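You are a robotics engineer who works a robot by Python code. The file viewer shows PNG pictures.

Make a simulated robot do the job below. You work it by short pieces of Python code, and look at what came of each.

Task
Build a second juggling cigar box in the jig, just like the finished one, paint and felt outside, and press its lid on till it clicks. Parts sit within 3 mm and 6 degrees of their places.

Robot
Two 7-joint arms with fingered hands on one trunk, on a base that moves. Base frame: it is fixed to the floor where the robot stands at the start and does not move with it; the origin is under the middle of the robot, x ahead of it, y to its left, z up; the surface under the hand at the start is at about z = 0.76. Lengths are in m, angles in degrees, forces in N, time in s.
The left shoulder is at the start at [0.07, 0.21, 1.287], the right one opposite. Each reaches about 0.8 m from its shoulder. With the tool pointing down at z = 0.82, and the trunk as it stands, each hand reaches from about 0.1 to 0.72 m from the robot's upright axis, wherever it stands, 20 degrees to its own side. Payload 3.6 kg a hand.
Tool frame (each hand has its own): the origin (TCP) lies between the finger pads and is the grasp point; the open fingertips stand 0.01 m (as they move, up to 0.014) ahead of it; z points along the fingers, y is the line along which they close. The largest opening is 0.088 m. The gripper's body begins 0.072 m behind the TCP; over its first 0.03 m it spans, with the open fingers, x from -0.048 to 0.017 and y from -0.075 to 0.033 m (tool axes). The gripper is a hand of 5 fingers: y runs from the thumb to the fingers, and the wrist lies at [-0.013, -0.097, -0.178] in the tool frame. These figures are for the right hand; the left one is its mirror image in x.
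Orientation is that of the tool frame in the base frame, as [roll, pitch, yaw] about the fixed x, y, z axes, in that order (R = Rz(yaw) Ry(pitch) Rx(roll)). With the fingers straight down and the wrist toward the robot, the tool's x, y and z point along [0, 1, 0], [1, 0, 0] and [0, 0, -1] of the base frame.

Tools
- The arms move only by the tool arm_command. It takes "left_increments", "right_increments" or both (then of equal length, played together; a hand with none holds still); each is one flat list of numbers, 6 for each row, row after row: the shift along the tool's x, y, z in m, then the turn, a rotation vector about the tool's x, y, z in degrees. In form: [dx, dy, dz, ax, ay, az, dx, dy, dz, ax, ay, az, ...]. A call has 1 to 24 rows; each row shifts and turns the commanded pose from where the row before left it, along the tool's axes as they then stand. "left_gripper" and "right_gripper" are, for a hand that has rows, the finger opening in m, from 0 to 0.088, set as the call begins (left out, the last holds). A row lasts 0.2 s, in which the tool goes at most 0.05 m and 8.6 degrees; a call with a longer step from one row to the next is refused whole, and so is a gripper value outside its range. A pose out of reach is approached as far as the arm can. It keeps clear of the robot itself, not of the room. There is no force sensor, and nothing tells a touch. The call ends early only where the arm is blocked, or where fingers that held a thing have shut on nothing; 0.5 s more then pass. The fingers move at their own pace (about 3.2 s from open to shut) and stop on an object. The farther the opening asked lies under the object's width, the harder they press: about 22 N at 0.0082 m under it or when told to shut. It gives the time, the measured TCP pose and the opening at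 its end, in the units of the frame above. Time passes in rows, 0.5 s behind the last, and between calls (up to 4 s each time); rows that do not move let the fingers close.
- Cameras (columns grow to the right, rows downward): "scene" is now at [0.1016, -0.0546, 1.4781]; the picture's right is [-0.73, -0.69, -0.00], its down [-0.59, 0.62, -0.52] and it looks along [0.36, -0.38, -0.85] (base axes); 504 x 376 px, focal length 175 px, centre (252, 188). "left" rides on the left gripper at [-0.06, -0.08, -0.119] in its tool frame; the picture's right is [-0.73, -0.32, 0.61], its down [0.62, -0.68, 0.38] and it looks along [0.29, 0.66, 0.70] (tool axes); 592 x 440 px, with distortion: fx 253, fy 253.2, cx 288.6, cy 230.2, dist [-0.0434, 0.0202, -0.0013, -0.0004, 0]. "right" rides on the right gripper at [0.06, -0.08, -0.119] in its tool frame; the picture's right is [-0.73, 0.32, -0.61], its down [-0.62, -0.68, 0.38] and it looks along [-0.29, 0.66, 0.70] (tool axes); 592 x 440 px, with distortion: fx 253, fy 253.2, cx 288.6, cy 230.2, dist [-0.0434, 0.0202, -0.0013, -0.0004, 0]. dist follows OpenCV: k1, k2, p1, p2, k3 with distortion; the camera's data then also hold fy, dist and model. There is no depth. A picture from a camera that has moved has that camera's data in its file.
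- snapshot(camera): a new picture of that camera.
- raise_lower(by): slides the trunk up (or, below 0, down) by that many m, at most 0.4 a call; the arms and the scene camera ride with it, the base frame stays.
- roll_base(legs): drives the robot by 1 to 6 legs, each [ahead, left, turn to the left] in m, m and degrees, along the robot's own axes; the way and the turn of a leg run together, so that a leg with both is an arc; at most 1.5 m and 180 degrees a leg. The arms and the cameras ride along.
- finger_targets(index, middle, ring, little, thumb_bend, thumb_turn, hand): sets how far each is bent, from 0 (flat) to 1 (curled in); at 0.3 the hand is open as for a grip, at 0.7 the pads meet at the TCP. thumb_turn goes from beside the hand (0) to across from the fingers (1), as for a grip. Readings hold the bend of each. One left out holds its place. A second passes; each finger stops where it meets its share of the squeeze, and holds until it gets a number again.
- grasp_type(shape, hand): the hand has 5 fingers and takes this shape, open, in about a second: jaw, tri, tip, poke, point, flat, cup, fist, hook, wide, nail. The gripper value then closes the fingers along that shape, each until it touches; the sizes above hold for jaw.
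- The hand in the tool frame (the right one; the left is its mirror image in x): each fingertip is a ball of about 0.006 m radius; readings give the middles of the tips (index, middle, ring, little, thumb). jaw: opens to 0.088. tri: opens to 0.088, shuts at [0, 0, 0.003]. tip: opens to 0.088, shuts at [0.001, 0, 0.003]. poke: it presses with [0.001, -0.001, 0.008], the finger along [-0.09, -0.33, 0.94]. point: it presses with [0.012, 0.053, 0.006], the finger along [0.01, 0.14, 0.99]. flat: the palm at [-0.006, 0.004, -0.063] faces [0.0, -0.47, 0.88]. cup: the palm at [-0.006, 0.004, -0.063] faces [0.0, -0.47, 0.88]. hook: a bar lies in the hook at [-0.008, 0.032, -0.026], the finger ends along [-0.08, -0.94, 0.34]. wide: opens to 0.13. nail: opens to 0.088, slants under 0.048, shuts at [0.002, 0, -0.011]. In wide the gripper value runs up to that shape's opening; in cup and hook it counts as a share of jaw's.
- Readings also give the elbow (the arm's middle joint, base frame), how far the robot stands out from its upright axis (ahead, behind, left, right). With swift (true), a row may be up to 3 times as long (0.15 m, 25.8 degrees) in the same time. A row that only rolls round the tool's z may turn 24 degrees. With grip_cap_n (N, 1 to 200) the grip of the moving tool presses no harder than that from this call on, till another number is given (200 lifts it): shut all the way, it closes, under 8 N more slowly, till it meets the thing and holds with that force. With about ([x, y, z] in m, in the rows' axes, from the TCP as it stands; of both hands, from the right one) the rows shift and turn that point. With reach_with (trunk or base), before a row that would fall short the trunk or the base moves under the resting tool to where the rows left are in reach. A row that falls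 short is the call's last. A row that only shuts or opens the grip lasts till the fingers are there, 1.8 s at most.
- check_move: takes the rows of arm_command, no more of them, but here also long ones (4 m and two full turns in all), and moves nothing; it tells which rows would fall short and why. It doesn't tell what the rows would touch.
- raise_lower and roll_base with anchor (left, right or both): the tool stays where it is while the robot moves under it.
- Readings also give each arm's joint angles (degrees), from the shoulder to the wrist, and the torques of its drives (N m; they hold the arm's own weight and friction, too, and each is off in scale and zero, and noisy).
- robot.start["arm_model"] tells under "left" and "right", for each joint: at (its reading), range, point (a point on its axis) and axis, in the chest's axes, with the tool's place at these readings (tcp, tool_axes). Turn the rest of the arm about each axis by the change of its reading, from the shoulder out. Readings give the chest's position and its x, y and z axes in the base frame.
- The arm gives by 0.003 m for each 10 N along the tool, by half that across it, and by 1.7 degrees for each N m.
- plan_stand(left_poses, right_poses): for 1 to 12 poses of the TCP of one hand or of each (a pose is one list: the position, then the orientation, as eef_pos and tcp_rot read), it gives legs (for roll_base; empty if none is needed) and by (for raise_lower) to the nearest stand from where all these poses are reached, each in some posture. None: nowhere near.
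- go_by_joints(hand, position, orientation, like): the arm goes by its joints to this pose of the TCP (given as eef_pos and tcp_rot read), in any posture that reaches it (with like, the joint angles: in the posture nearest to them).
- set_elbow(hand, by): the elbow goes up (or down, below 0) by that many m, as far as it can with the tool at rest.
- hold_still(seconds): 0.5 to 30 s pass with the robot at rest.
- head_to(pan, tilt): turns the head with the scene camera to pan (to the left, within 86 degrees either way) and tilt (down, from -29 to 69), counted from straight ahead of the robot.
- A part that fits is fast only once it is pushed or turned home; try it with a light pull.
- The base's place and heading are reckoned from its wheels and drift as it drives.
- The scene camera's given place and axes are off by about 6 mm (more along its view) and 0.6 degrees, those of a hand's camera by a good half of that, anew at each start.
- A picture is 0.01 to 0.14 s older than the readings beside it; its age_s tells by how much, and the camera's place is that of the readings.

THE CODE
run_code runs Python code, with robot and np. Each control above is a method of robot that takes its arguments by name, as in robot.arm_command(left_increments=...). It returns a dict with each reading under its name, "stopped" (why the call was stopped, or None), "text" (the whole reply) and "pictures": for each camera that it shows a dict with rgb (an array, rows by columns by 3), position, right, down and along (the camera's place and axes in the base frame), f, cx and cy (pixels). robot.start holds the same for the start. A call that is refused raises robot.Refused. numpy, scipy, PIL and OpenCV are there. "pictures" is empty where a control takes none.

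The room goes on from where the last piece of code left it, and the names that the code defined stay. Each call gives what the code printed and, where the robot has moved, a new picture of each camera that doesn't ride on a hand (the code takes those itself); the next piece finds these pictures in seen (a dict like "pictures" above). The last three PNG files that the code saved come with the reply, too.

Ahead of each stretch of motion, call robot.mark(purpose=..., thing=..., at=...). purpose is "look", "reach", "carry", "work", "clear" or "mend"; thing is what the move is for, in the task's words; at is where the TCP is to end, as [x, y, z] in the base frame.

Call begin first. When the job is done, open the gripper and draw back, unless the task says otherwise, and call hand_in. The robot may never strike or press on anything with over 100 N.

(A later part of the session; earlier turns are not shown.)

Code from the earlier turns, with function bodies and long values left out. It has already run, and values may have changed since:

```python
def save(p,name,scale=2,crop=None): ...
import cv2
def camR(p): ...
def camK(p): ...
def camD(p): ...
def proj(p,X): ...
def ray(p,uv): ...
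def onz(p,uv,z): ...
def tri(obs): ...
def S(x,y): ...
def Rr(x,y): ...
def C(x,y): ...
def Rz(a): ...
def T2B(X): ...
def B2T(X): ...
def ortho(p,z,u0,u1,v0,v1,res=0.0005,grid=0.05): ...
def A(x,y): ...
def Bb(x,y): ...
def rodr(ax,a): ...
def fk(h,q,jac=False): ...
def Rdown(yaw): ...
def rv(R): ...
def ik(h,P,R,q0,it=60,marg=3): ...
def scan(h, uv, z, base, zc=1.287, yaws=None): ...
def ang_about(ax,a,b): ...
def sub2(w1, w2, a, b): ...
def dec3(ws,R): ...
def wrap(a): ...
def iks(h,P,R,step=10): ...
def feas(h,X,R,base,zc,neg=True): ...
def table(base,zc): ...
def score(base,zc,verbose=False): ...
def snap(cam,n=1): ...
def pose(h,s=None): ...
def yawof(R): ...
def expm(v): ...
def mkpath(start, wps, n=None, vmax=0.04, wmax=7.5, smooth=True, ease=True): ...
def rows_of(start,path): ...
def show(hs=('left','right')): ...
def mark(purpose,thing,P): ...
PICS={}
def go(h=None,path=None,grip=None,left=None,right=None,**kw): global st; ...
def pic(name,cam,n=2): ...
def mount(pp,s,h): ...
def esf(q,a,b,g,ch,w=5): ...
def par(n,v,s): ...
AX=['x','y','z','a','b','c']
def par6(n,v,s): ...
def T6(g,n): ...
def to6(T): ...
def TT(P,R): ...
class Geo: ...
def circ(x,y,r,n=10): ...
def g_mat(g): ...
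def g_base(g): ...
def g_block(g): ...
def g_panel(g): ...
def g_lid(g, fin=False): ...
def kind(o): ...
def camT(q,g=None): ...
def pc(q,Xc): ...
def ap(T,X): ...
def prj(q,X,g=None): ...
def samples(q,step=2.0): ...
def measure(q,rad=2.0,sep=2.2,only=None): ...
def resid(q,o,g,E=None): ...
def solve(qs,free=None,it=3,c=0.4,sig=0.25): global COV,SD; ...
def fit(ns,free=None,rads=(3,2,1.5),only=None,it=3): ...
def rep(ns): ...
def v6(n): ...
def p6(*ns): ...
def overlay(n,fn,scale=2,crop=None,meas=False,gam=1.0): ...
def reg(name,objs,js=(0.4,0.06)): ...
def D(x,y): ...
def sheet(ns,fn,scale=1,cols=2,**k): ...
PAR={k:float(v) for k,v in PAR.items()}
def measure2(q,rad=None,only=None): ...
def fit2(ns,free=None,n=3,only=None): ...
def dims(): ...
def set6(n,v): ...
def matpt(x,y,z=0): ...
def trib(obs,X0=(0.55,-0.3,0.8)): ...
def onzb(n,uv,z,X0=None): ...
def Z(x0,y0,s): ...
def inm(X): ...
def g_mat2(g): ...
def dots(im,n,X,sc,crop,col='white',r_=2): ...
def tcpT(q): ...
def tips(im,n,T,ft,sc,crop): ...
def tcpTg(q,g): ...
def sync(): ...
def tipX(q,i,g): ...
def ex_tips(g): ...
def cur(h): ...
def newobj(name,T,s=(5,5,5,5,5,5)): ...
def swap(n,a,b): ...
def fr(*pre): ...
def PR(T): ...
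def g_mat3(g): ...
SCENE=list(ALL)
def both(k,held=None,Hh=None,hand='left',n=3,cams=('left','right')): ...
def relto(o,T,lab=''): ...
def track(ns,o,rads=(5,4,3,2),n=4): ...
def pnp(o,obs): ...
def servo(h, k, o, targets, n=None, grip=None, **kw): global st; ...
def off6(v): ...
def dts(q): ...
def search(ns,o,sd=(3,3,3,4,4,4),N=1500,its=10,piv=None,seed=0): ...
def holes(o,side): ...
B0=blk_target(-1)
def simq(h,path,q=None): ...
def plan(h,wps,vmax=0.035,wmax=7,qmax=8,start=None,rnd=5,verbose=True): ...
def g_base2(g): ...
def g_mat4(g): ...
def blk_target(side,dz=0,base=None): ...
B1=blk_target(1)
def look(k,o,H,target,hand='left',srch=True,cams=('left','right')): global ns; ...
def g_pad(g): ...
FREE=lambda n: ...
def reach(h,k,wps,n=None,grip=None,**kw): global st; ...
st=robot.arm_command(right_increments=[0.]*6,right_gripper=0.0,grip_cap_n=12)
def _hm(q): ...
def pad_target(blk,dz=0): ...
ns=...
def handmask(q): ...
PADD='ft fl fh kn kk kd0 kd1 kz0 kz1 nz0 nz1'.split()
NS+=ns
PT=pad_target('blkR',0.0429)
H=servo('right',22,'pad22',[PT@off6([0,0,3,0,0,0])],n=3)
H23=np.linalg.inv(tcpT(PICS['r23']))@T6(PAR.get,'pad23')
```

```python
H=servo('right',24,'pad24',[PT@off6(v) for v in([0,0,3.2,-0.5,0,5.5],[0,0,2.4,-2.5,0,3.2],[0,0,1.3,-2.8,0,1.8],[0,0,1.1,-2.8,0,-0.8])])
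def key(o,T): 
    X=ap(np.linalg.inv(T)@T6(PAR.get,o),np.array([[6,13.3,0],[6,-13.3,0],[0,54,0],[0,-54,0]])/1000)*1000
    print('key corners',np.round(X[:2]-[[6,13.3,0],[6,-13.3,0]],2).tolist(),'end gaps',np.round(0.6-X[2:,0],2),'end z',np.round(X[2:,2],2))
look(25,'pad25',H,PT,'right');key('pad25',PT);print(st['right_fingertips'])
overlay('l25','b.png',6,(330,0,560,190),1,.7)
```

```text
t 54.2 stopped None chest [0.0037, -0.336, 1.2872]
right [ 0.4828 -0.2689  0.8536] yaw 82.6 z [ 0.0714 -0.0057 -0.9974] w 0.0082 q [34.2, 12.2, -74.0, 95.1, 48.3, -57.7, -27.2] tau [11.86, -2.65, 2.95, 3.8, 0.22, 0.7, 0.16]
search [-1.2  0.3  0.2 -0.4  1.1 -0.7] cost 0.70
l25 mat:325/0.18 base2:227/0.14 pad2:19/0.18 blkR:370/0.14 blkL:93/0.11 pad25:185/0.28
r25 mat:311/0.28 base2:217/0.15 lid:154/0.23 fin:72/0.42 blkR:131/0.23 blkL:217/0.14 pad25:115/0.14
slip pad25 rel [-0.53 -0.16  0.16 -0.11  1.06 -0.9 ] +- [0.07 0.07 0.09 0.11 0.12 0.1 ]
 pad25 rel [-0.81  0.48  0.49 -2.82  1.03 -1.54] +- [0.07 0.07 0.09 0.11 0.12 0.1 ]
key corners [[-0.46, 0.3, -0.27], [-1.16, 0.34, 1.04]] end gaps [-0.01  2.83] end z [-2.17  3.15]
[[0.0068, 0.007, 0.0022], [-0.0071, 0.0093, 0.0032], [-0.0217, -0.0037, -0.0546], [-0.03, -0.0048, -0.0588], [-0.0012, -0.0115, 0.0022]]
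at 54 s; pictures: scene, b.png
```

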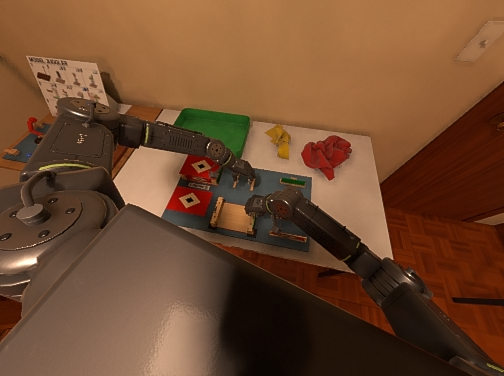

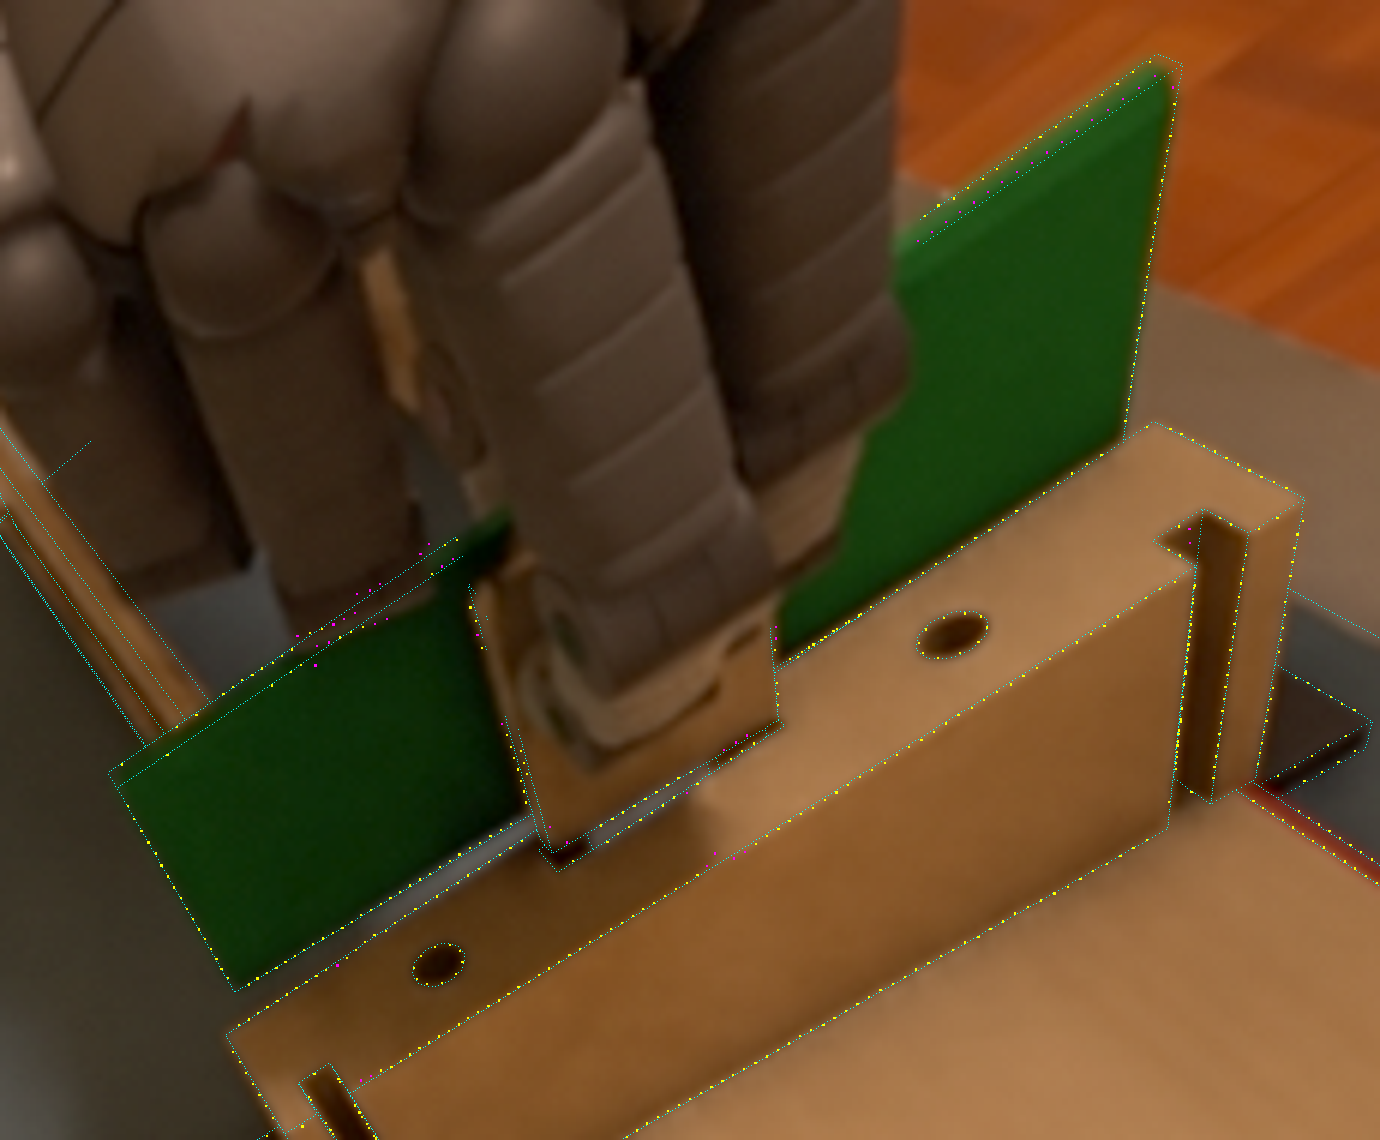

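```python
H=servo('right',25,'pad25',[PT@off6(v) for v in([0.1,0,0.6,-2.6,0.6,-0.5],[0.1,0,-1,-2,0.4,-0.4],[0.1,0,-2.5,-1.3,0.2,-0.3],[0,0,-4,-0.6,0,-0.2])])
look(26,'pad26',H,PT,'right');key('pad26',PT);print(st['right_fingertips'])
overlay('l26','b.png',5,(330,0,560,190),1,.7);overlay('r26','a.png',4,(120,200,360,370),1,.7)
```

```text
t 55.6 stopped None chest [0.0038, -0.336, 1.2872]
right [ 0.4853 -0.2682  0.849 ] yaw 83.7 z [ 0.0331  0.0139 -0.9994] w 0.0072 q [34.7, 11.8, -73.6, 92.4, 53.0, -57.2, -30.5] tau [13.22, -2.95, 2.91, 3.79, 0.34, 0.58, 0.06]
search [-2.2 -1.6 -0.7  0.6 -0.9 -0.6] cost 0.67
l26 mat:328/0.18 base2:227/0.16 pad2:19/0.17 blkR:377/0.17 blkL:92/0.11 pad26:113/0.23
r26 mat:325/0.36 base2:207/0.20 lid:140/0.23 fin:72/0.30 blkR:132/0.24 blkL:196/0.14 pad26:124/0.15
slip pad26 rel [ 0.08 -0.01 -0.22  0.7  -0.77 -0.3 ] +- [0.07 0.09 0.11 0.12 0.12 0.09]
 pad26 rel [-0.09  0.09 -3.7   0.05 -0.82 -0.82] +- [0.07 0.09 0.11 0.12 0.12 0.09]
key corners [[0.1, 0.0, -3.6], [-0.28, 0.01, -3.62]] end gaps [-0.08  1.46] end z [-3.65 -3.74]
[[0.0068, 0.007, 0.0022], [-0.0082, 0.0091, 0.0026], [-0.0217, -0.0037, -0.0546], [-0.03, -0.0048, -0.0588], [-0.0015, -0.0114, 0.0028]]
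at 56 s; pictures: scene, b.png, a.png
```

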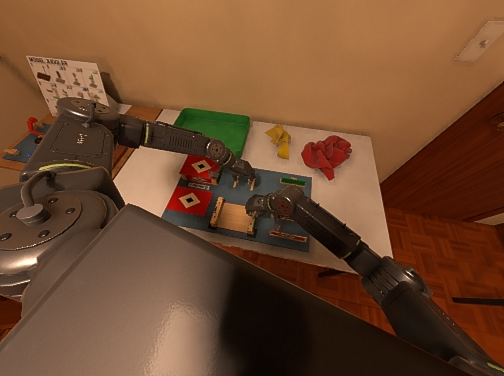

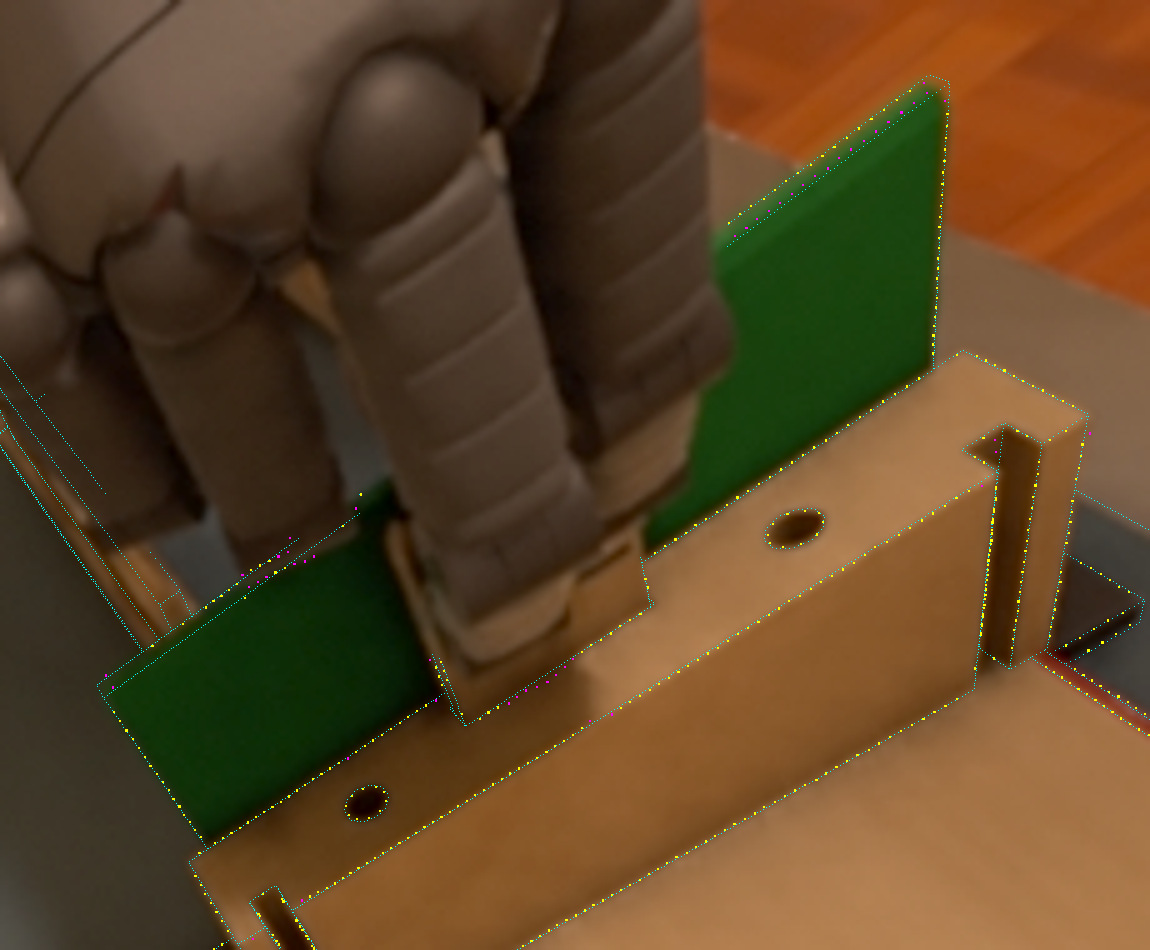

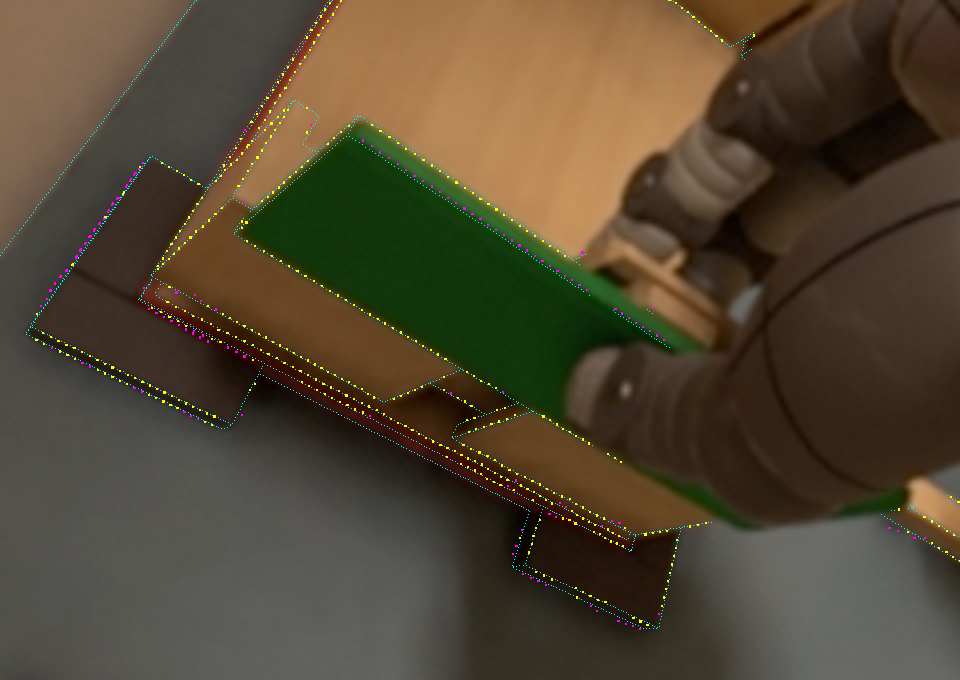

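```python
H=servo('right',26,'pad26',[PT@off6([0,0,z_,0,b_,-0.2]) for z_,b_ in((-7,-.4),(-11,-.1),(-16,0),(-21,0),(-24,0))])
look(27,'pad27',H,PT,'right');key('pad27',PT)
overlay('l27','a.png',4,(330,0,560,190),1,.7)
if abs(to6(np.linalg.inv(PT)@T6(PAR.get,'pad27'))[2]+24)<2:
    mark('clear','first felt pad',pose('right')[0]+[0,0,0.03])
    st=robot.arm_command(right_increments=[0.]*6,right_gripper=0.020);show(['right'])
    newobj('padR',pad_target('blkR'));SCENE.append('padR')
    ns=both(28);fit(ns,fr('Jl28','Jr28'),rads=(3,2),only=SCENE[:-1])
    overlay('l28','b.png',4,(330,0,560,190),0,.7);overlay('r28','c.png',4,(120,180,360,370),0,.7)
```

```text
t 57.0 stopped None chest [0.0034, -0.3376, 1.2867]
right [ 0.4835 -0.2686  0.8304] yaw 84.4 z [ 0.0332 -0.0015 -0.9994] w 0.0075 q [34.3, 10.6, -74.6, 88.7, 53.0, -55.8, -32.9] tau [10.24, -1.73, 1.71, 2.06, 0.08, 0.31, -0.06]
search [-0.9 -0.5  0.6 -0.2 -0.6 -0.8] cost 0.60
l27 mat:327/0.18 base2:226/0.12 pad2:20/0.11 blkR:338/0.22 blkL:92/0.09 pad27:65/0.46
r27 mat:302/0.53 base2:216/0.26 lid:143/0.23 fin:108/0.35 blkR:146/0.27 blkL:215/0.15 pad27:130/0.24
slip pad27 rel [ 0.07  0.49  0.07  0.42 -0.66 -0.75] +- [0.11 0.09 0.12 0.16 0.13 0.07]
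 pad27 rel [ -0.19   0.68 -22.07   0.54  -0.42  -0.83] +- [0.11 0.09 0.12 0.16 0.13 0.07]
key corners [[0.0, 0.59, -21.9], [-0.38, 0.59, -22.15]] end gaps [0.01 1.56] end z [-21.56 -22.58]
t 58.7 stopped None chest [0.0041, -0.3363, 1.287]
right [ 0.4851 -0.2676  0.8285] yaw 84.4 z [ 0.0351  0.0001 -0.9994] w 0.0207 q [34.2, 10.7, -74.6, 88.6, 53.2, -55.6, -33.1] tau [10.53, -1.17, 2.02, 2.8, 0.16, 0.21, 0.09]
at 59 s; pictures: scene, a.png, b.png, c.png
```

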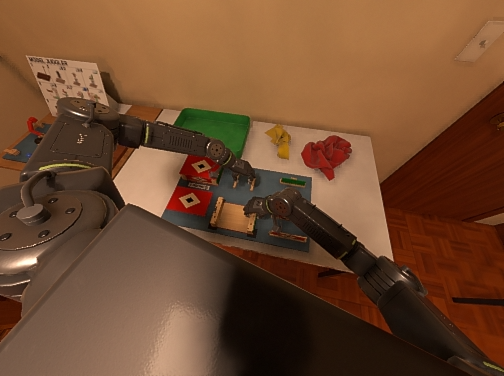

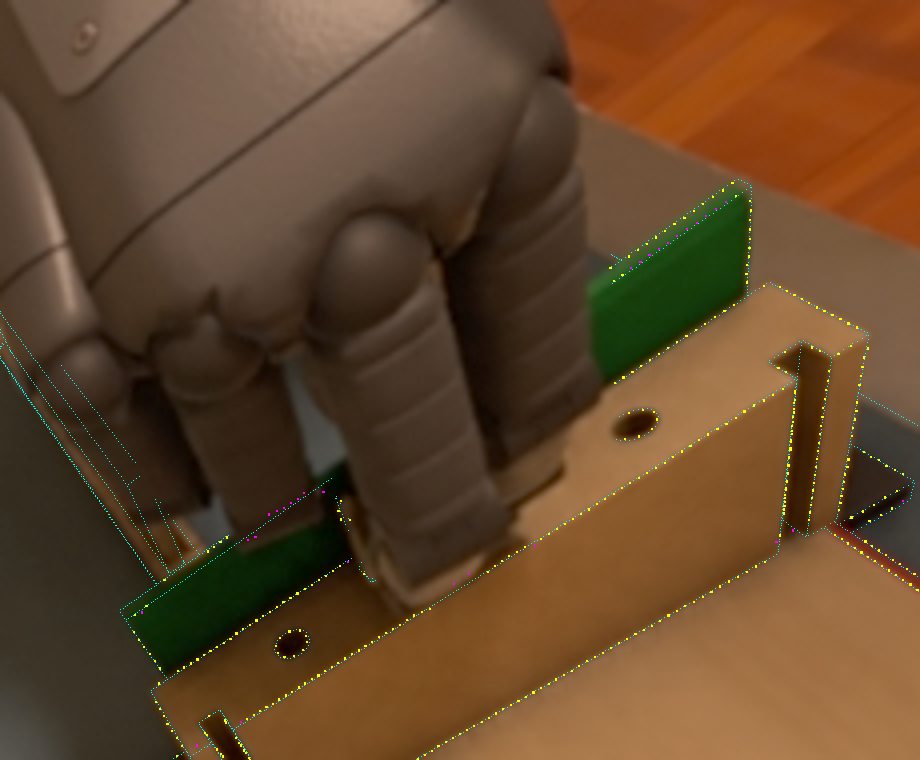

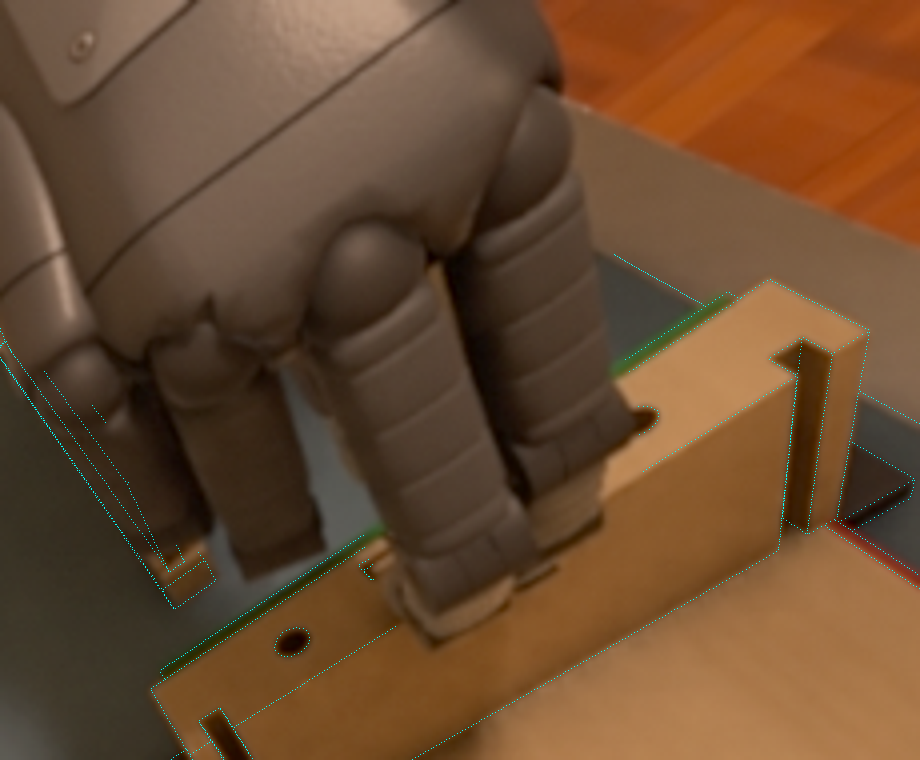

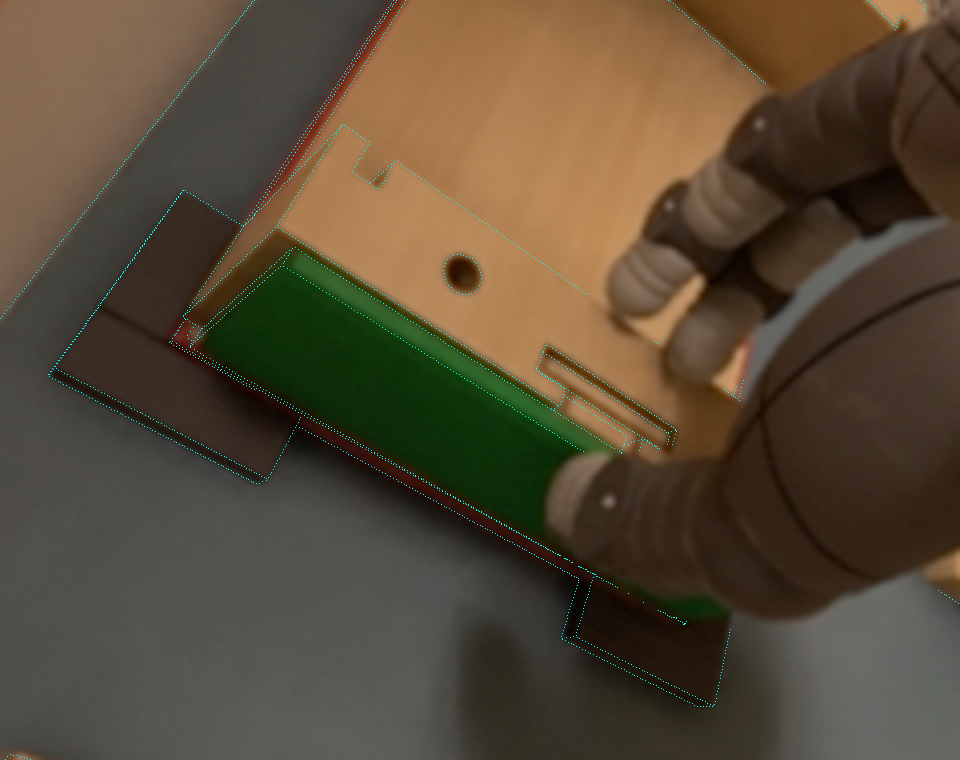

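```python
track(ns,'padR',rads=());relto('padR',pad_target('blkR'))
def mono(n,o,T):
    sv=dict(PAR);a=to6(np.linalg.inv(T)@T6(PAR.get,o));fit2([n],fr(o,'J'+n),3);b=to6(np.linalg.inv(T)@T6(PAR.get,o));print(n,o,np.round(b-a,2),'sd',np.round([SD[o+'.'+k] for k in AX],2));PAR.update(sv)
mono('r22','pad22',PT);mono('r24','pad24',PT);mono('r25','pad25',PT);mono('l16','blkB16',B1);mono('l8','blkA8',B0)
```

```text
l28 mat:317/0.24 base2:227/0.18 pad2:20/0.20 blkR:311/0.20 blkL:93/0.16 padR:52/0.13
r28 mat:296/0.52 base2:148/0.30 lid:137/0.22 fin:113/0.42 blkR:152/0.22 blkL:205/0.15 padR:157/0.76
 padR rel [ 0.2  -0.47  0.44 -0.56 -0.28  0.47] +- [0.14 0.28 0.12 0.2  0.4  0.17]
r22 pad22 [-0.02 -0.19  0.18 -0.48  0.04 -0.15] sd [0.11 0.16 0.34 0.2  0.14 0.14]
r24 pad24 [  4.81  -0.39 -11.21   0.57   3.02   0.5 ] sd [0.22 0.54 1.27 0.4  0.33 0.29]
r25 pad25 [  4.25  -1.51 -10.45   0.89   3.34   0.63] sd [0.43 0.76 1.76 0.6  0.53 0.45]
l16 blkB16 [-0.55 -0.07 -0.06 -0.23 -0.02  0.27] sd [0.11 0.12 0.16 0.11 0.13 0.09]
l8 blkA8 [ 1.18 -1.51 -0.07 -0.1  -0.37  0.88] sd [0.08 0.12 0.15 0.08 0.13 0.07]
at 59 s; pictures: none, as the robot has not moved
```

```python
TP=T6(PAR.get,'pad2');GP=ap(TP,[0.0018,0.0,0.0385])[0];RP=Rdown(0.4)
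mark('reach','second felt pad',GP)
st=robot.grasp_type(shape='tri',hand='left');print(st['left_fingertips'])
pl=plan('left',[(np.array([0.66,-0.27,0.89]),Rdown(-50)),(GP+[-0.003,0.01,0.065],Rdown(-3)),(GP+[0,0,0.038],RP)],qmax=7)
P0_,R0_=pose('right')
pr=plan('right',[(P0_+[0,0,0.03],R0_),(np.array([0.43,-0.315,0.87]),Rdown(65))],vmax=0.02)
pr=pr+[pr[-1]]*(len(pl)-len(pr))
print(np.round(simq('left',pl)[::2]))
ck=robot.check_move(left_increments=rows_of(pose('left'),pl),right_increments=rows_of(pose('right'),pr))['text'];print(ck)
if ck.startswith('every'):
    go(left=pl,right=pr,left_gripper=0.028);show();print(st['left_fingertips'])
    ns=both(29);track(ns,['padR','pad2'],rads=());relto('padR',pad_target('blkR'));relto('pad2',TP);p6('Jl29','Jr29')
    overlay('l29','a.png',2,None,1,.8);overlay('r29','b.png',3,(50,0,450,330),1,.8)
```

```text
[[-0.0065, 0.0472, 0.0029], [0.008, 0.0487, 0.0038], [0.021, -0.006, -0.0452], [0.0303, -0.0079, -0.0476], [0.0001, -0.0489, 0.0012]]
rows 23 q end [ 58.  13. -90.  68.  23. -66.  87.] min|q6| 16
rows 6 q end [ 24.  24. -69. 115.  34. -62.  -5.] min|q6| 55
[[  72.   59. -112.   97.  108.  -24.  -50.]
 [  75.   57. -116.   97.  102.  -20.  -39.]
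 [  79.   55. -120.   98.   93.  -17.  -24.]
 [  80.   53. -122.   98.   84.  -16.  -11.]
 [  80.   52. -121.   98.   75.  -17.    1.]
 [  77.   52. -116.   99.   63.  -20.   15.]
 [  73.   50. -109.   99.   53.  -26.   29.]
 [  69.   47. -103.   98.   44.  -33.   42.]
 [  65.   42.  -98.   96.   36.  -42.   55.]
 [  63.   34.  -94.   92.   30.  -52.   68.]
 [  61.   24.  -91.   84.   26.  -63.   79.]
 [  58.   14.  -90.   71.   24.  -66.   87.]]
every row is in reach
left fingertips at the last pose, as now bent (base frame): [[0.554, -0.654, 0.841], [0.56, -0.64, 0.84], [0.512, -0.608, 0.89], [0.513, -0.598, 0.893], [0.463, -0.613, 0.843]]
right fingertips at the last pose, as now bent (base frame): [[0.296, -0.431, 0.865], [0.306, -0.441, 0.866], [0.3, -0.467, 0.915], [0.306, -0.475, 0.921], [0.277, -0.459, 0.866]]
t 65.8 stopped None chest [0.003, -0.3375, 1.2874]
left [ 0.7015 -0.4044  0.8423] yaw 0.6 z [-0.0035 -0.     -1.    ] w 0.0266 q [57.7, 13.6, -90.1, 69.0, 23.5, -65.9, 87.7] tau [12.85, -0.25, 7.11, 1.36, -0.5, -0.09, 0.05]
right [ 0.4294 -0.314   0.8693] yaw 64.8 z [-0.0054 -0.0033 -1.    ] w 0.0184 q [24.1, 22.9, -70.1, 114.3, 33.1, -63.2, -3.8] tau [9.75, -0.88, 2.36, 4.33, 0.05, 0.59, 0.1]
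[[-0.0074, 0.0196, 0.0035], [0.0071, 0.02, 0.0033], [0.021, -0.0063, -0.047], [0.0308, -0.0068, -0.0518], [-0.0004, -0.0217, 0.0033]]
l29 mat:230/0.12 pad2:111/0.64
r29 mat:168/0.34 base2:148/0.44 pad2:32/0.14 lid:165/0.46 fin:193/0.25 blkR:67/0.21 blkL:192/0.19 padR:9/0.03
 padR rel [ 0.32 -0.61  0.48  0.51  0.24  0.52] +- [3.87 3.36 4.43 3.18 4.14 1.93]
 pad2 rel [-0.03 -0.03 -0.02  0.    0.1   0.92] +- [0.34 0.44 0.17 0.   0.3  0.27]
    Jl29 [-0.43 -0.22 -0.12  0.02 -0.06  0.08] +- [0.29 0.38 0.54 0.06 0.06 0.05]
    Jr29 [-0.43  1.18 -0.18  0.01 -0.01 -0.03] +- [0.13 0.11 0.16 0.02 0.02 0.02]
at 66 s; pictures: scene, a.png, b.png
```

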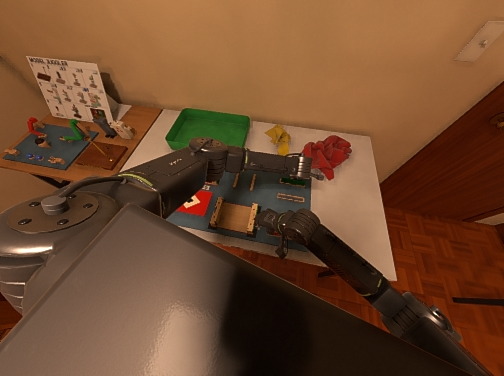

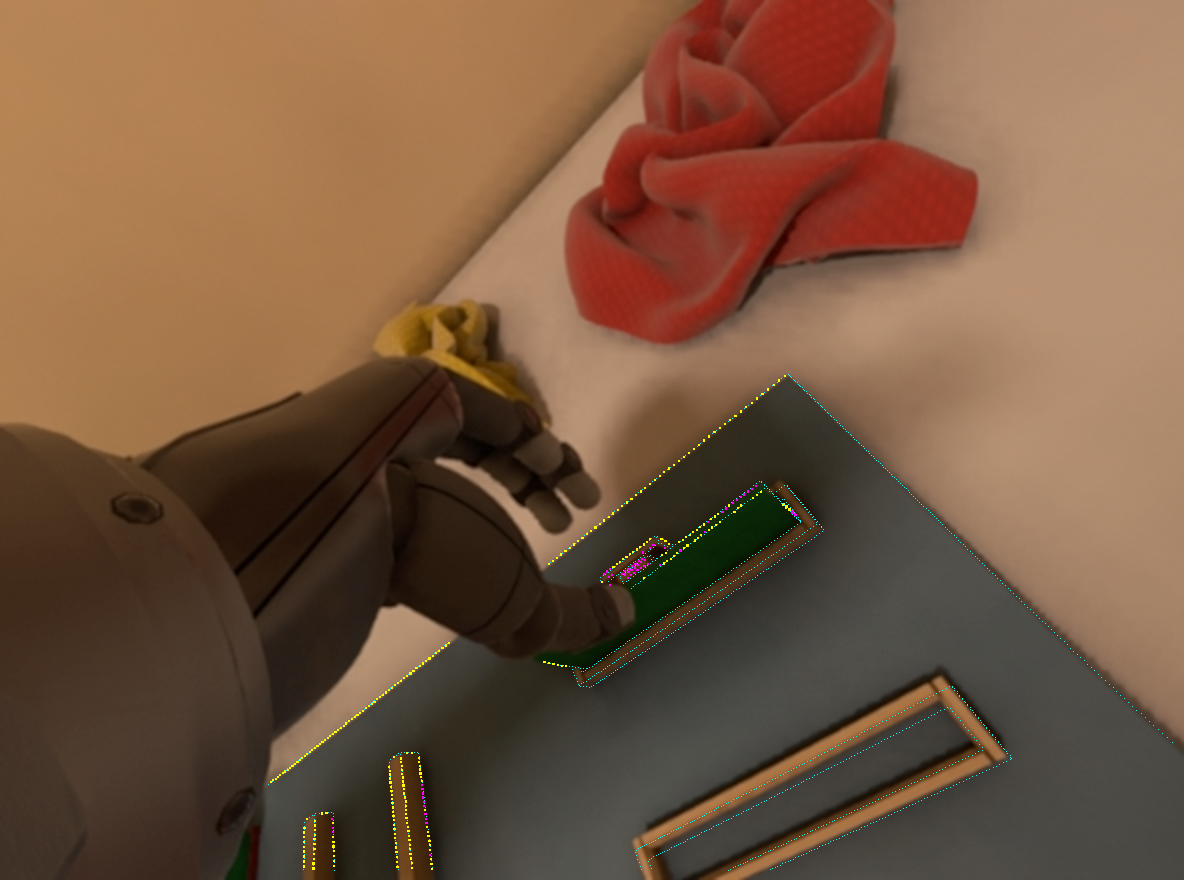

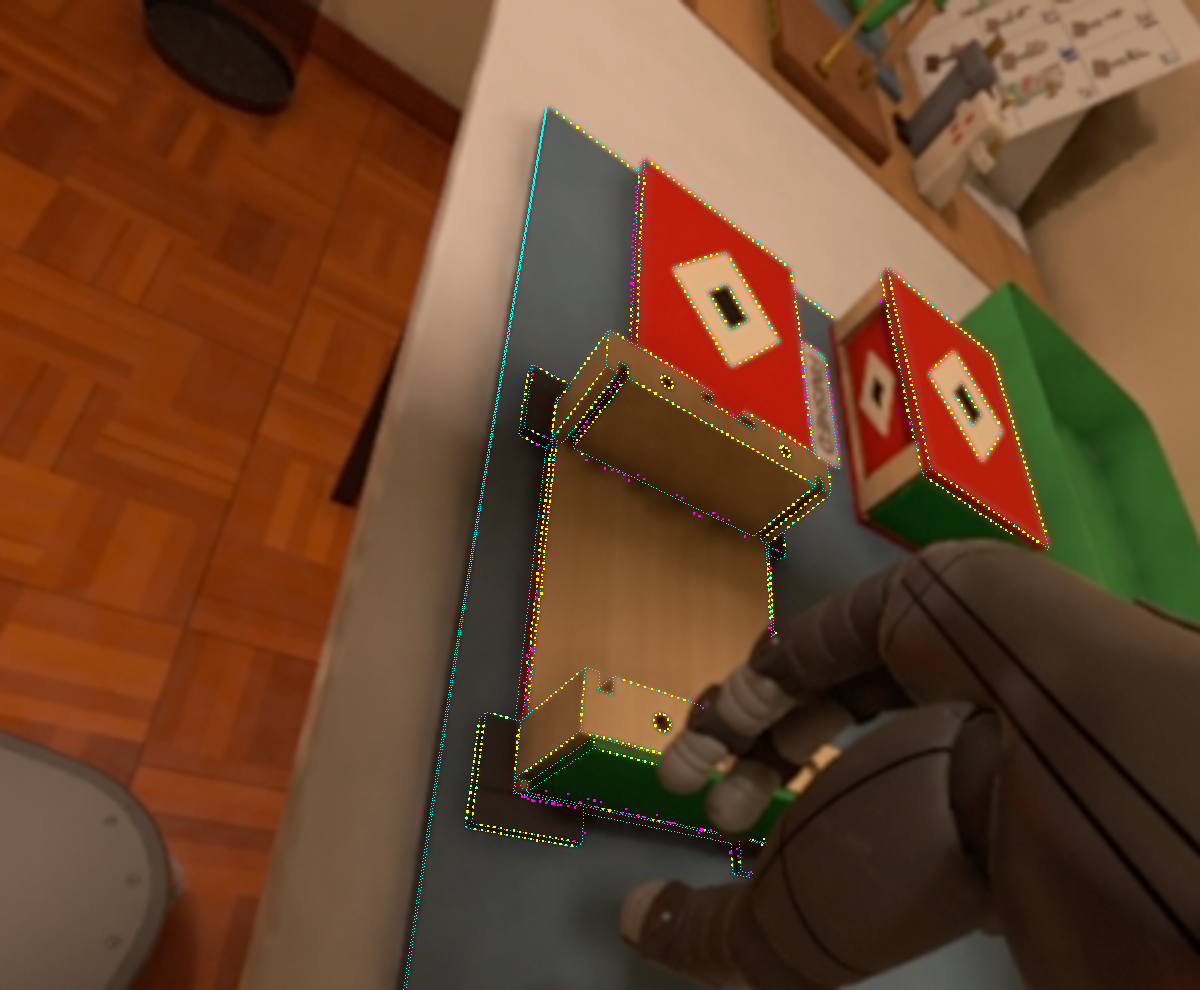

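```python
def renew(olds,suffix,pics):
    out=[]
    for o in olds:
        n_=o.split('_')[0]+'_'+str(suffix);par6(n_,v6(o),[.7,.7,.3 if kind(o)!='base' else .1,0,0,.5]);out.append(n_)
        SCENE[SCENE.index(o)]=n_
        for p_ in pics: swap(p_,o,n_)
    return out
BASE,BR,BL=renew(['base2','blkR','blkL'],3,['l28','r28','l29','r29'])
SKIP=['pan1','pan2','padR']
for n in('l28','r28','l29','r29'): PICS[n]['skip']=list(SKIP)
fit2(['l28','r28','r29'],fr(BASE,BR,BL,'Jl28','Jr28','Jr29'),4);rep(['l28','r28','r29']);p6('base2',BASE);relto(BR,blk_target(-1));relto(BL,blk_target(1))
reach('left',29,[(GP,RP)],n=4)
st=robot.arm_command(left_increments=[0.]*6,left_gripper=0.0,grip_cap_n=12);show(['left']);print(st['left_fingertips'])
pic('l30','left',3);reg('l30',SCENE,js=(.7,.08));PICS['l30']['skip']=SKIP+['pad2'];fit2(['l30'],fr('Jl30'))
overlay('l30','c.png',4,(190,170,440,400),0,.6)
SCENE.remove('pad2')
H=np.linalg.inv(tcpT(PICS['l30']))@TP
PT=pad_target(BL,0.0429)
Pt,Rt=PR(PT@off6([0,0,16,0,0,0])@np.linalg.inv(H));print(Pt,yawof(Rt))
P0_,R0_=pose('left')
path=plan('left',[(P0_+[0,0,0.05],R0_),(P0_+[-0.02,0.06,0.10],Rdown(-8)),(np.array([0.57,-0.16,0.925]),Rdown(-55)),(Pt+[0.005,0,0.045],Rdown(-88)),(Pt,Rt)],qmax=9)
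path=[(P0_+[0,0,0.006],R0_)]+path
print(np.round(simq('left',path)[::2]))
```

```text
l28 mat:319/0.17 base2_3:226/0.13 pad2:22/0.24 blkR_3:313/0.13 blkL_3:95/0.11
r28 mat:309/0.45 base2_3:143/0.19 lid:134/0.25 fin:114/0.38 blkR_3:148/0.10 blkL_3:205/0.17
r29 mat:171/0.30 base2_3:126/0.32 pad2:32/0.14 lid:165/0.43 fin:193/0.24 blkR_3:66/0.16 blkL_3:192/0.17
   base2 [ 484.64 -188.48  767.62    0.      0.      0.62] +- [0 0 0 0 0 0]
 base2_3 [ 484.71 -188.4   767.62    0.      0.      0.57] +- [0.05 0.25 0.08 0.   0.   0.06]
 blkR_3 rel [-0.23 -0.1   0.07  0.    0.   -0.22] +- [0.05 0.05 0.07 0.   0.   0.05]
 blkL_3 rel [-0.07  0.09  0.08  0.    0.    0.06] +- [0.06 0.07 0.07 0.   0.   0.07]
t 67.2 stopped None chest [0.0029, -0.3375, 1.2874]
left [ 0.7015 -0.4062  0.805 ] yaw 0.5 z [ 0.0053 -0.0052 -1.    ] w 0.0266 q [54.3, 10.3, -90.6, 60.8, 20.3, -60.1, 88.6] tau [12.63, -2.09, 6.05, 1.16, -0.55, 0.08, 0.09]
t 69.1 stopped None chest [0.0031, -0.3376, 1.2874]
left [ 0.7016 -0.406   0.8049] yaw 0.6 z [ 0.0053 -0.0034 -1.    ] w 0.0054 q [54.3, 10.3, -90.6, 60.8, 20.2, -60.2, 88.6] tau [12.74, -1.7, 6.12, 1.58, -0.39, 0.05, 0.11]
[[-0.0081, 0.0083, 0.0036], [0.0067, 0.0092, 0.0026], [0.0216, -0.006, -0.0519], [0.0304, -0.0072, -0.0564], [0.0, -0.0114, 0.0028]]
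[ 0.4838 -0.1069  0.8708] -89.2007497276097
rows 24 q end [  68.   82. -117.  115.  111.  -24.  -73.] min|q6| 23
[[  54.   10.  -91.   61.   20.  -60.   89.]
 [  56.   11.  -90.   64.   21.  -63.   88.]
 [  59.   21.  -89.   81.   24.  -69.   85.]
 [  61.   35.  -90.   98.   27.  -66.   79.]
 [  62.   49.  -93.  110.   28.  -55.   68.]
 [  64.   63.  -97.  118.   33.  -42.   52.]
 [  68.   72. -103.  120.   42.  -32.   35.]
 [  71.   76. -108.  121.   54.  -26.   18.]
 [  74.   80. -112.  122.   67.  -24.   -1.]
 [  75.   82. -114.  122.   78.  -23.  -18.]
 [  75.   84. -115.  122.   89.  -25.  -35.]
 [  75.   86. -115.  121.   99.  -27.  -52.]
 [  71.   84. -117.  117.  109.  -26.  -69.]]
at 69 s; pictures: scene, c.png
```

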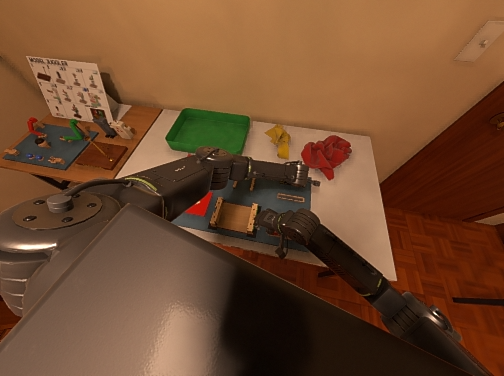

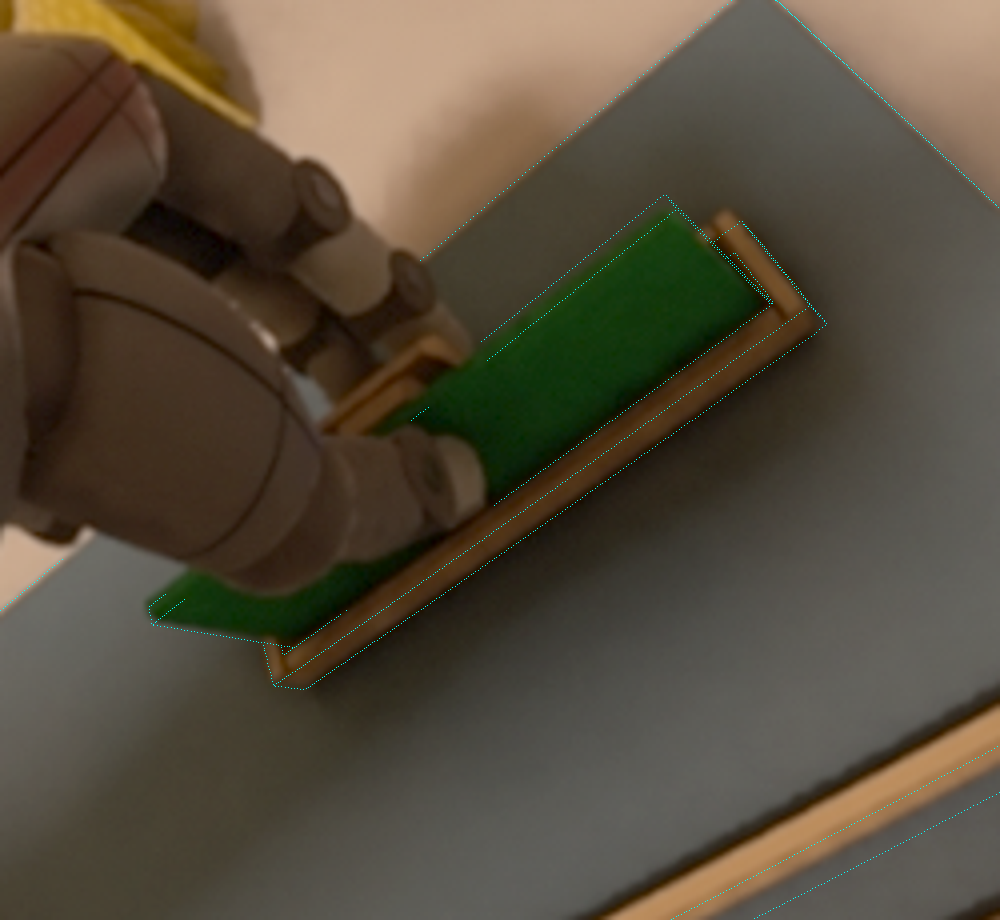

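```python
path=plan('left',[(P0_+[0,0,0.05],R0_),(P0_+[-0.02,0.06,0.10],Rdown(-8)),(np.array([0.57,-0.16,0.925]),Rdown(-55)),(Pt+[0.005,0,0.045],Rdown(-88)),(Pt,Rt)],qmax=9)
mark('carry','second felt pad',PR(PT@off6([0,0,-21,0,0,0])@np.linalg.inv(H))[0])
go('left',path);show(['left']);print(st['left_fingertips'])
look(31,'pad31',H,PT,'left');key('pad31',PT)
overlay('l31','a.png',4,(190,170,440,400),1,.7);overlay('r31','b.png',6,(200,30,380,200),1,.7)
```

```text
rows 24 q end [  68.   82. -117.  115.  111.  -24.  -73.] min|q6| 23
t 75.2 stopped None chest [0.0025, -0.3374, 1.2883]
left [ 0.4857 -0.1061  0.8738] yaw -89.2 z [-0.0069 -0.0036 -1.    ] w 0.0056 q [64.6, 82.5, -112.2, 115.4, 110.3, -25.7, -72.3] tau [5.79, 3.84, 5.98, 0.99, 0.11, 0.08, 0.12]
[[-0.0081, 0.0083, 0.0036], [0.0067, 0.0092, 0.0026], [0.0209, -0.0039, -0.054], [0.03, -0.005, -0.0592], [0.0, -0.0114, 0.0028]]
search [ 0.1  0.4  1.1  0.5 -0.2 -2.4] cost 0.47
l31 mat:299/0.18 base2_3:188/0.18 lid:179/0.26 fin:39/0.16 blkR_3:153/0.15 blkL_3:169/0.24 pad31:140/0.15
r31 mat:164/0.23 base2_3:136/0.38 lid:78/0.45 fin:135/0.15 blkR_3:64/0.15 blkL_3:194/0.17 pad31:117/0.21
slip pad31 rel [-0.41  0.74  1.24  0.38 -0.23 -2.52] +- [0.09 0.08 0.11 0.14 0.13 0.07]
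 pad31 rel [-1.8   2.75 19.43  0.24 -0.3  -2.43] +- [0.09 0.08 0.11 0.14 0.13 0.07]
key corners [[-1.24, 2.49, 19.52], [-2.37, 2.51, 19.41]] end gaps [0.11 4.69] end z [19.65 19.21]
at 75 s; pictures: scene, a.png, b.png
```

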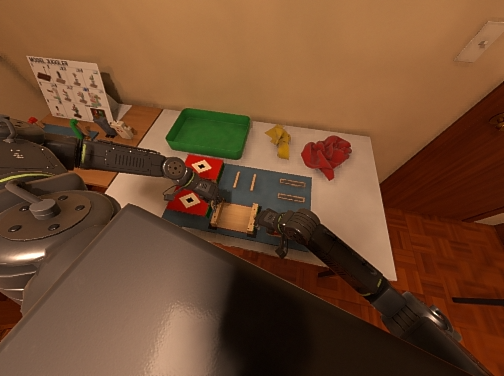

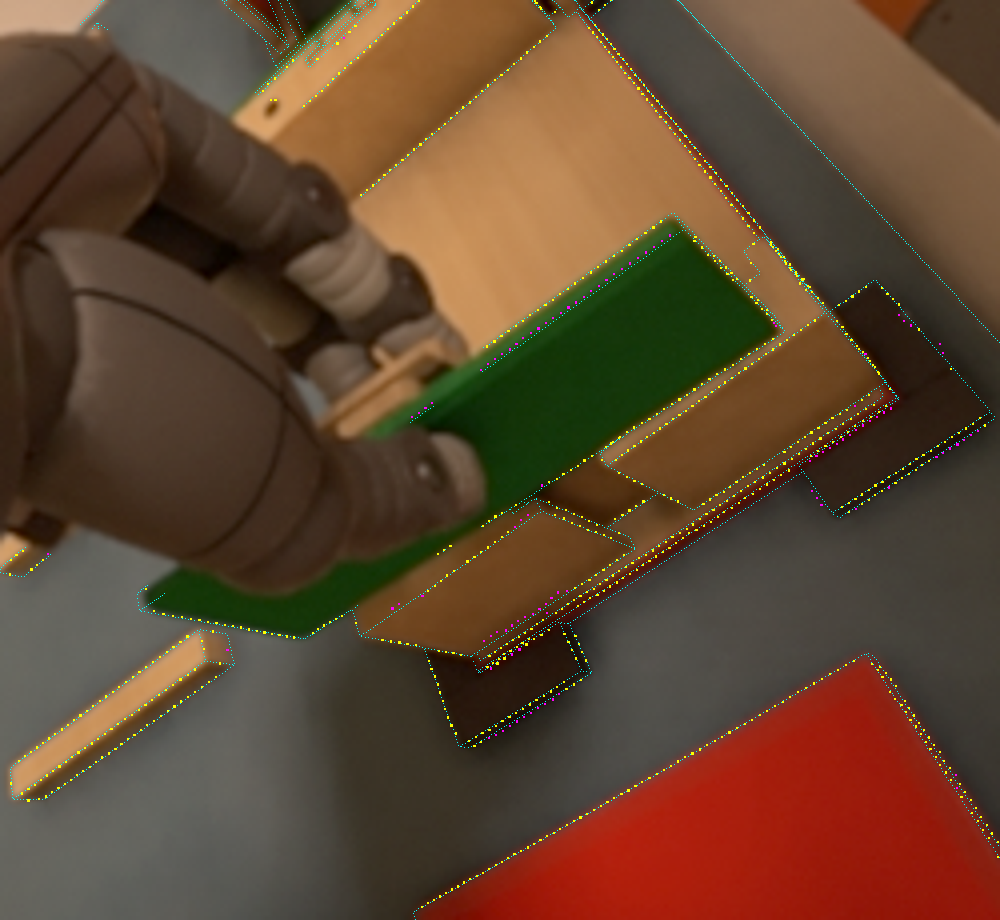

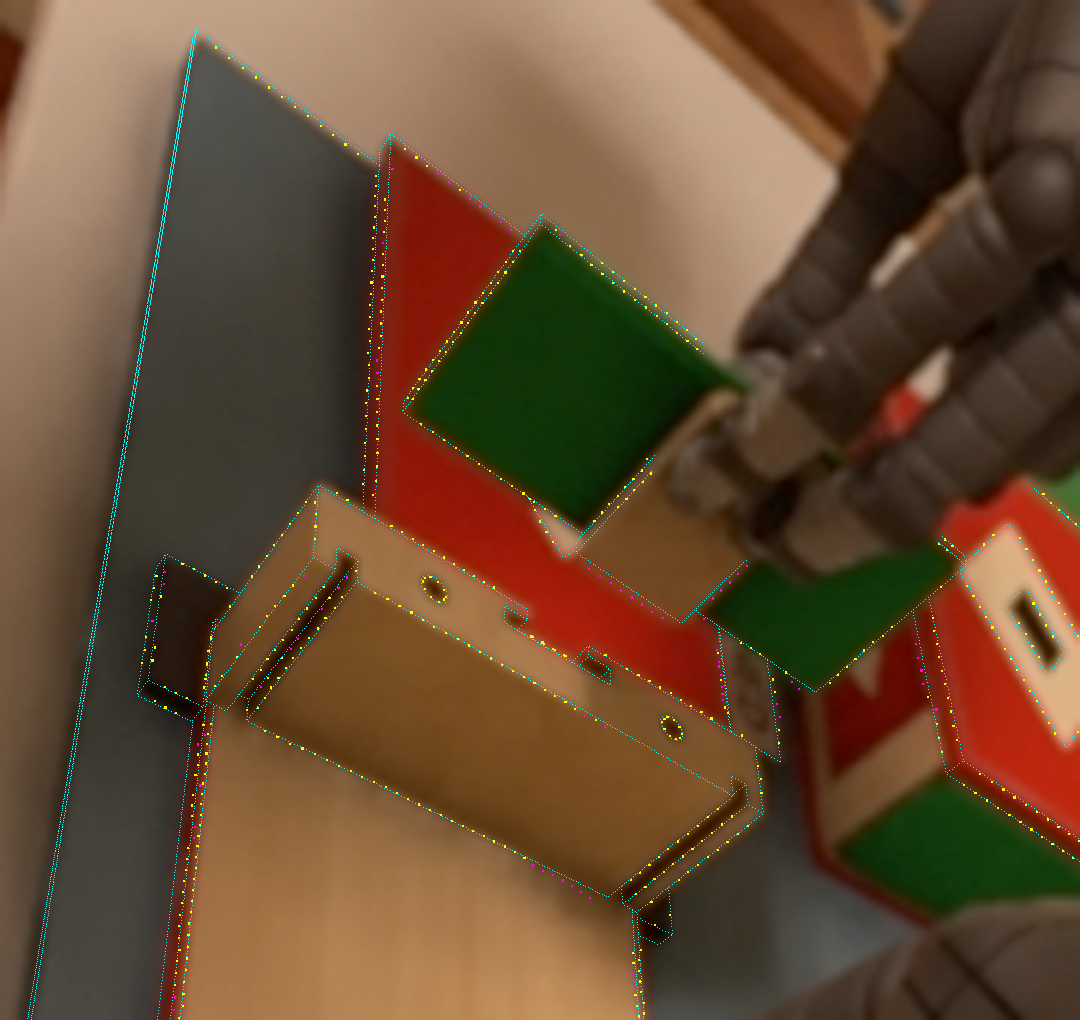

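```python
H=servo('left',31,'pad31',[PT@off6(v) for v in([-1.3,2,15,0.8,-.2,-2.4],[-.6,.8,8,1.8,0,-2.4],[-.3,0,3.5,2.6,0,-2.4],[-.2,0,1.4,2.8,0,-2.0],[-.1,0,1.3,2.8,0,0.3])])
look(32,'pad32',H,PT,'left');key('pad32',PT);print(st['left_fingertips'])
overlay('l32','a.png',4,(190,170,440,400),1,.7)
```

```text
t 76.8 stopped None chest [0.0025, -0.3373, 1.2879]
left [ 0.4813 -0.1091  0.8558] yaw -86.6 z [ 0.035  -0.0014 -0.9994] w 0.0056 q [67.6, 81.0, -120.0, 115.6, 105.9, -17.4, -68.8] tau [5.87, 4.18, 5.63, 1.66, 0.06, 0.19, 0.08]
search [ 1.4  0.3 -0.5  0.2  0.1 -0.4] cost 0.52
l32 mat:301/0.22 base2_3:204/0.21 lid:171/0.14 fin:43/0.28 blkR_3:169/0.11 blkL_3:102/0.29 pad32:133/0.13
r32 mat:148/0.20 base2_3:129/0.34 lid:77/0.50 fin:142/0.16 blkR_3:64/0.14 blkL_3:195/0.20 pad32:102/0.35
slip pad32 rel [-0.04  0.1   0.06  0.04  0.09 -0.31] +- [0.1  0.08 0.12 0.16 0.14 0.07]
 pad32 rel [ 0.79  0.25  2.39  2.78  0.08 -0.17] +- [0.1  0.08 0.12 0.16 0.14 0.07]
key corners [[0.83, 0.22, 3.03], [0.75, 0.25, 1.74]] end gaps [-0.35 -0.03] end z [ 5.01 -0.22]
[[-0.0081, 0.0083, 0.0036], [0.0067, 0.0092, 0.0026], [0.0209, -0.0039, -0.054], [0.03, -0.005, -0.0592], [0.0, -0.0114, 0.0028]]
at 77 s; pictures: scene, a.png
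```

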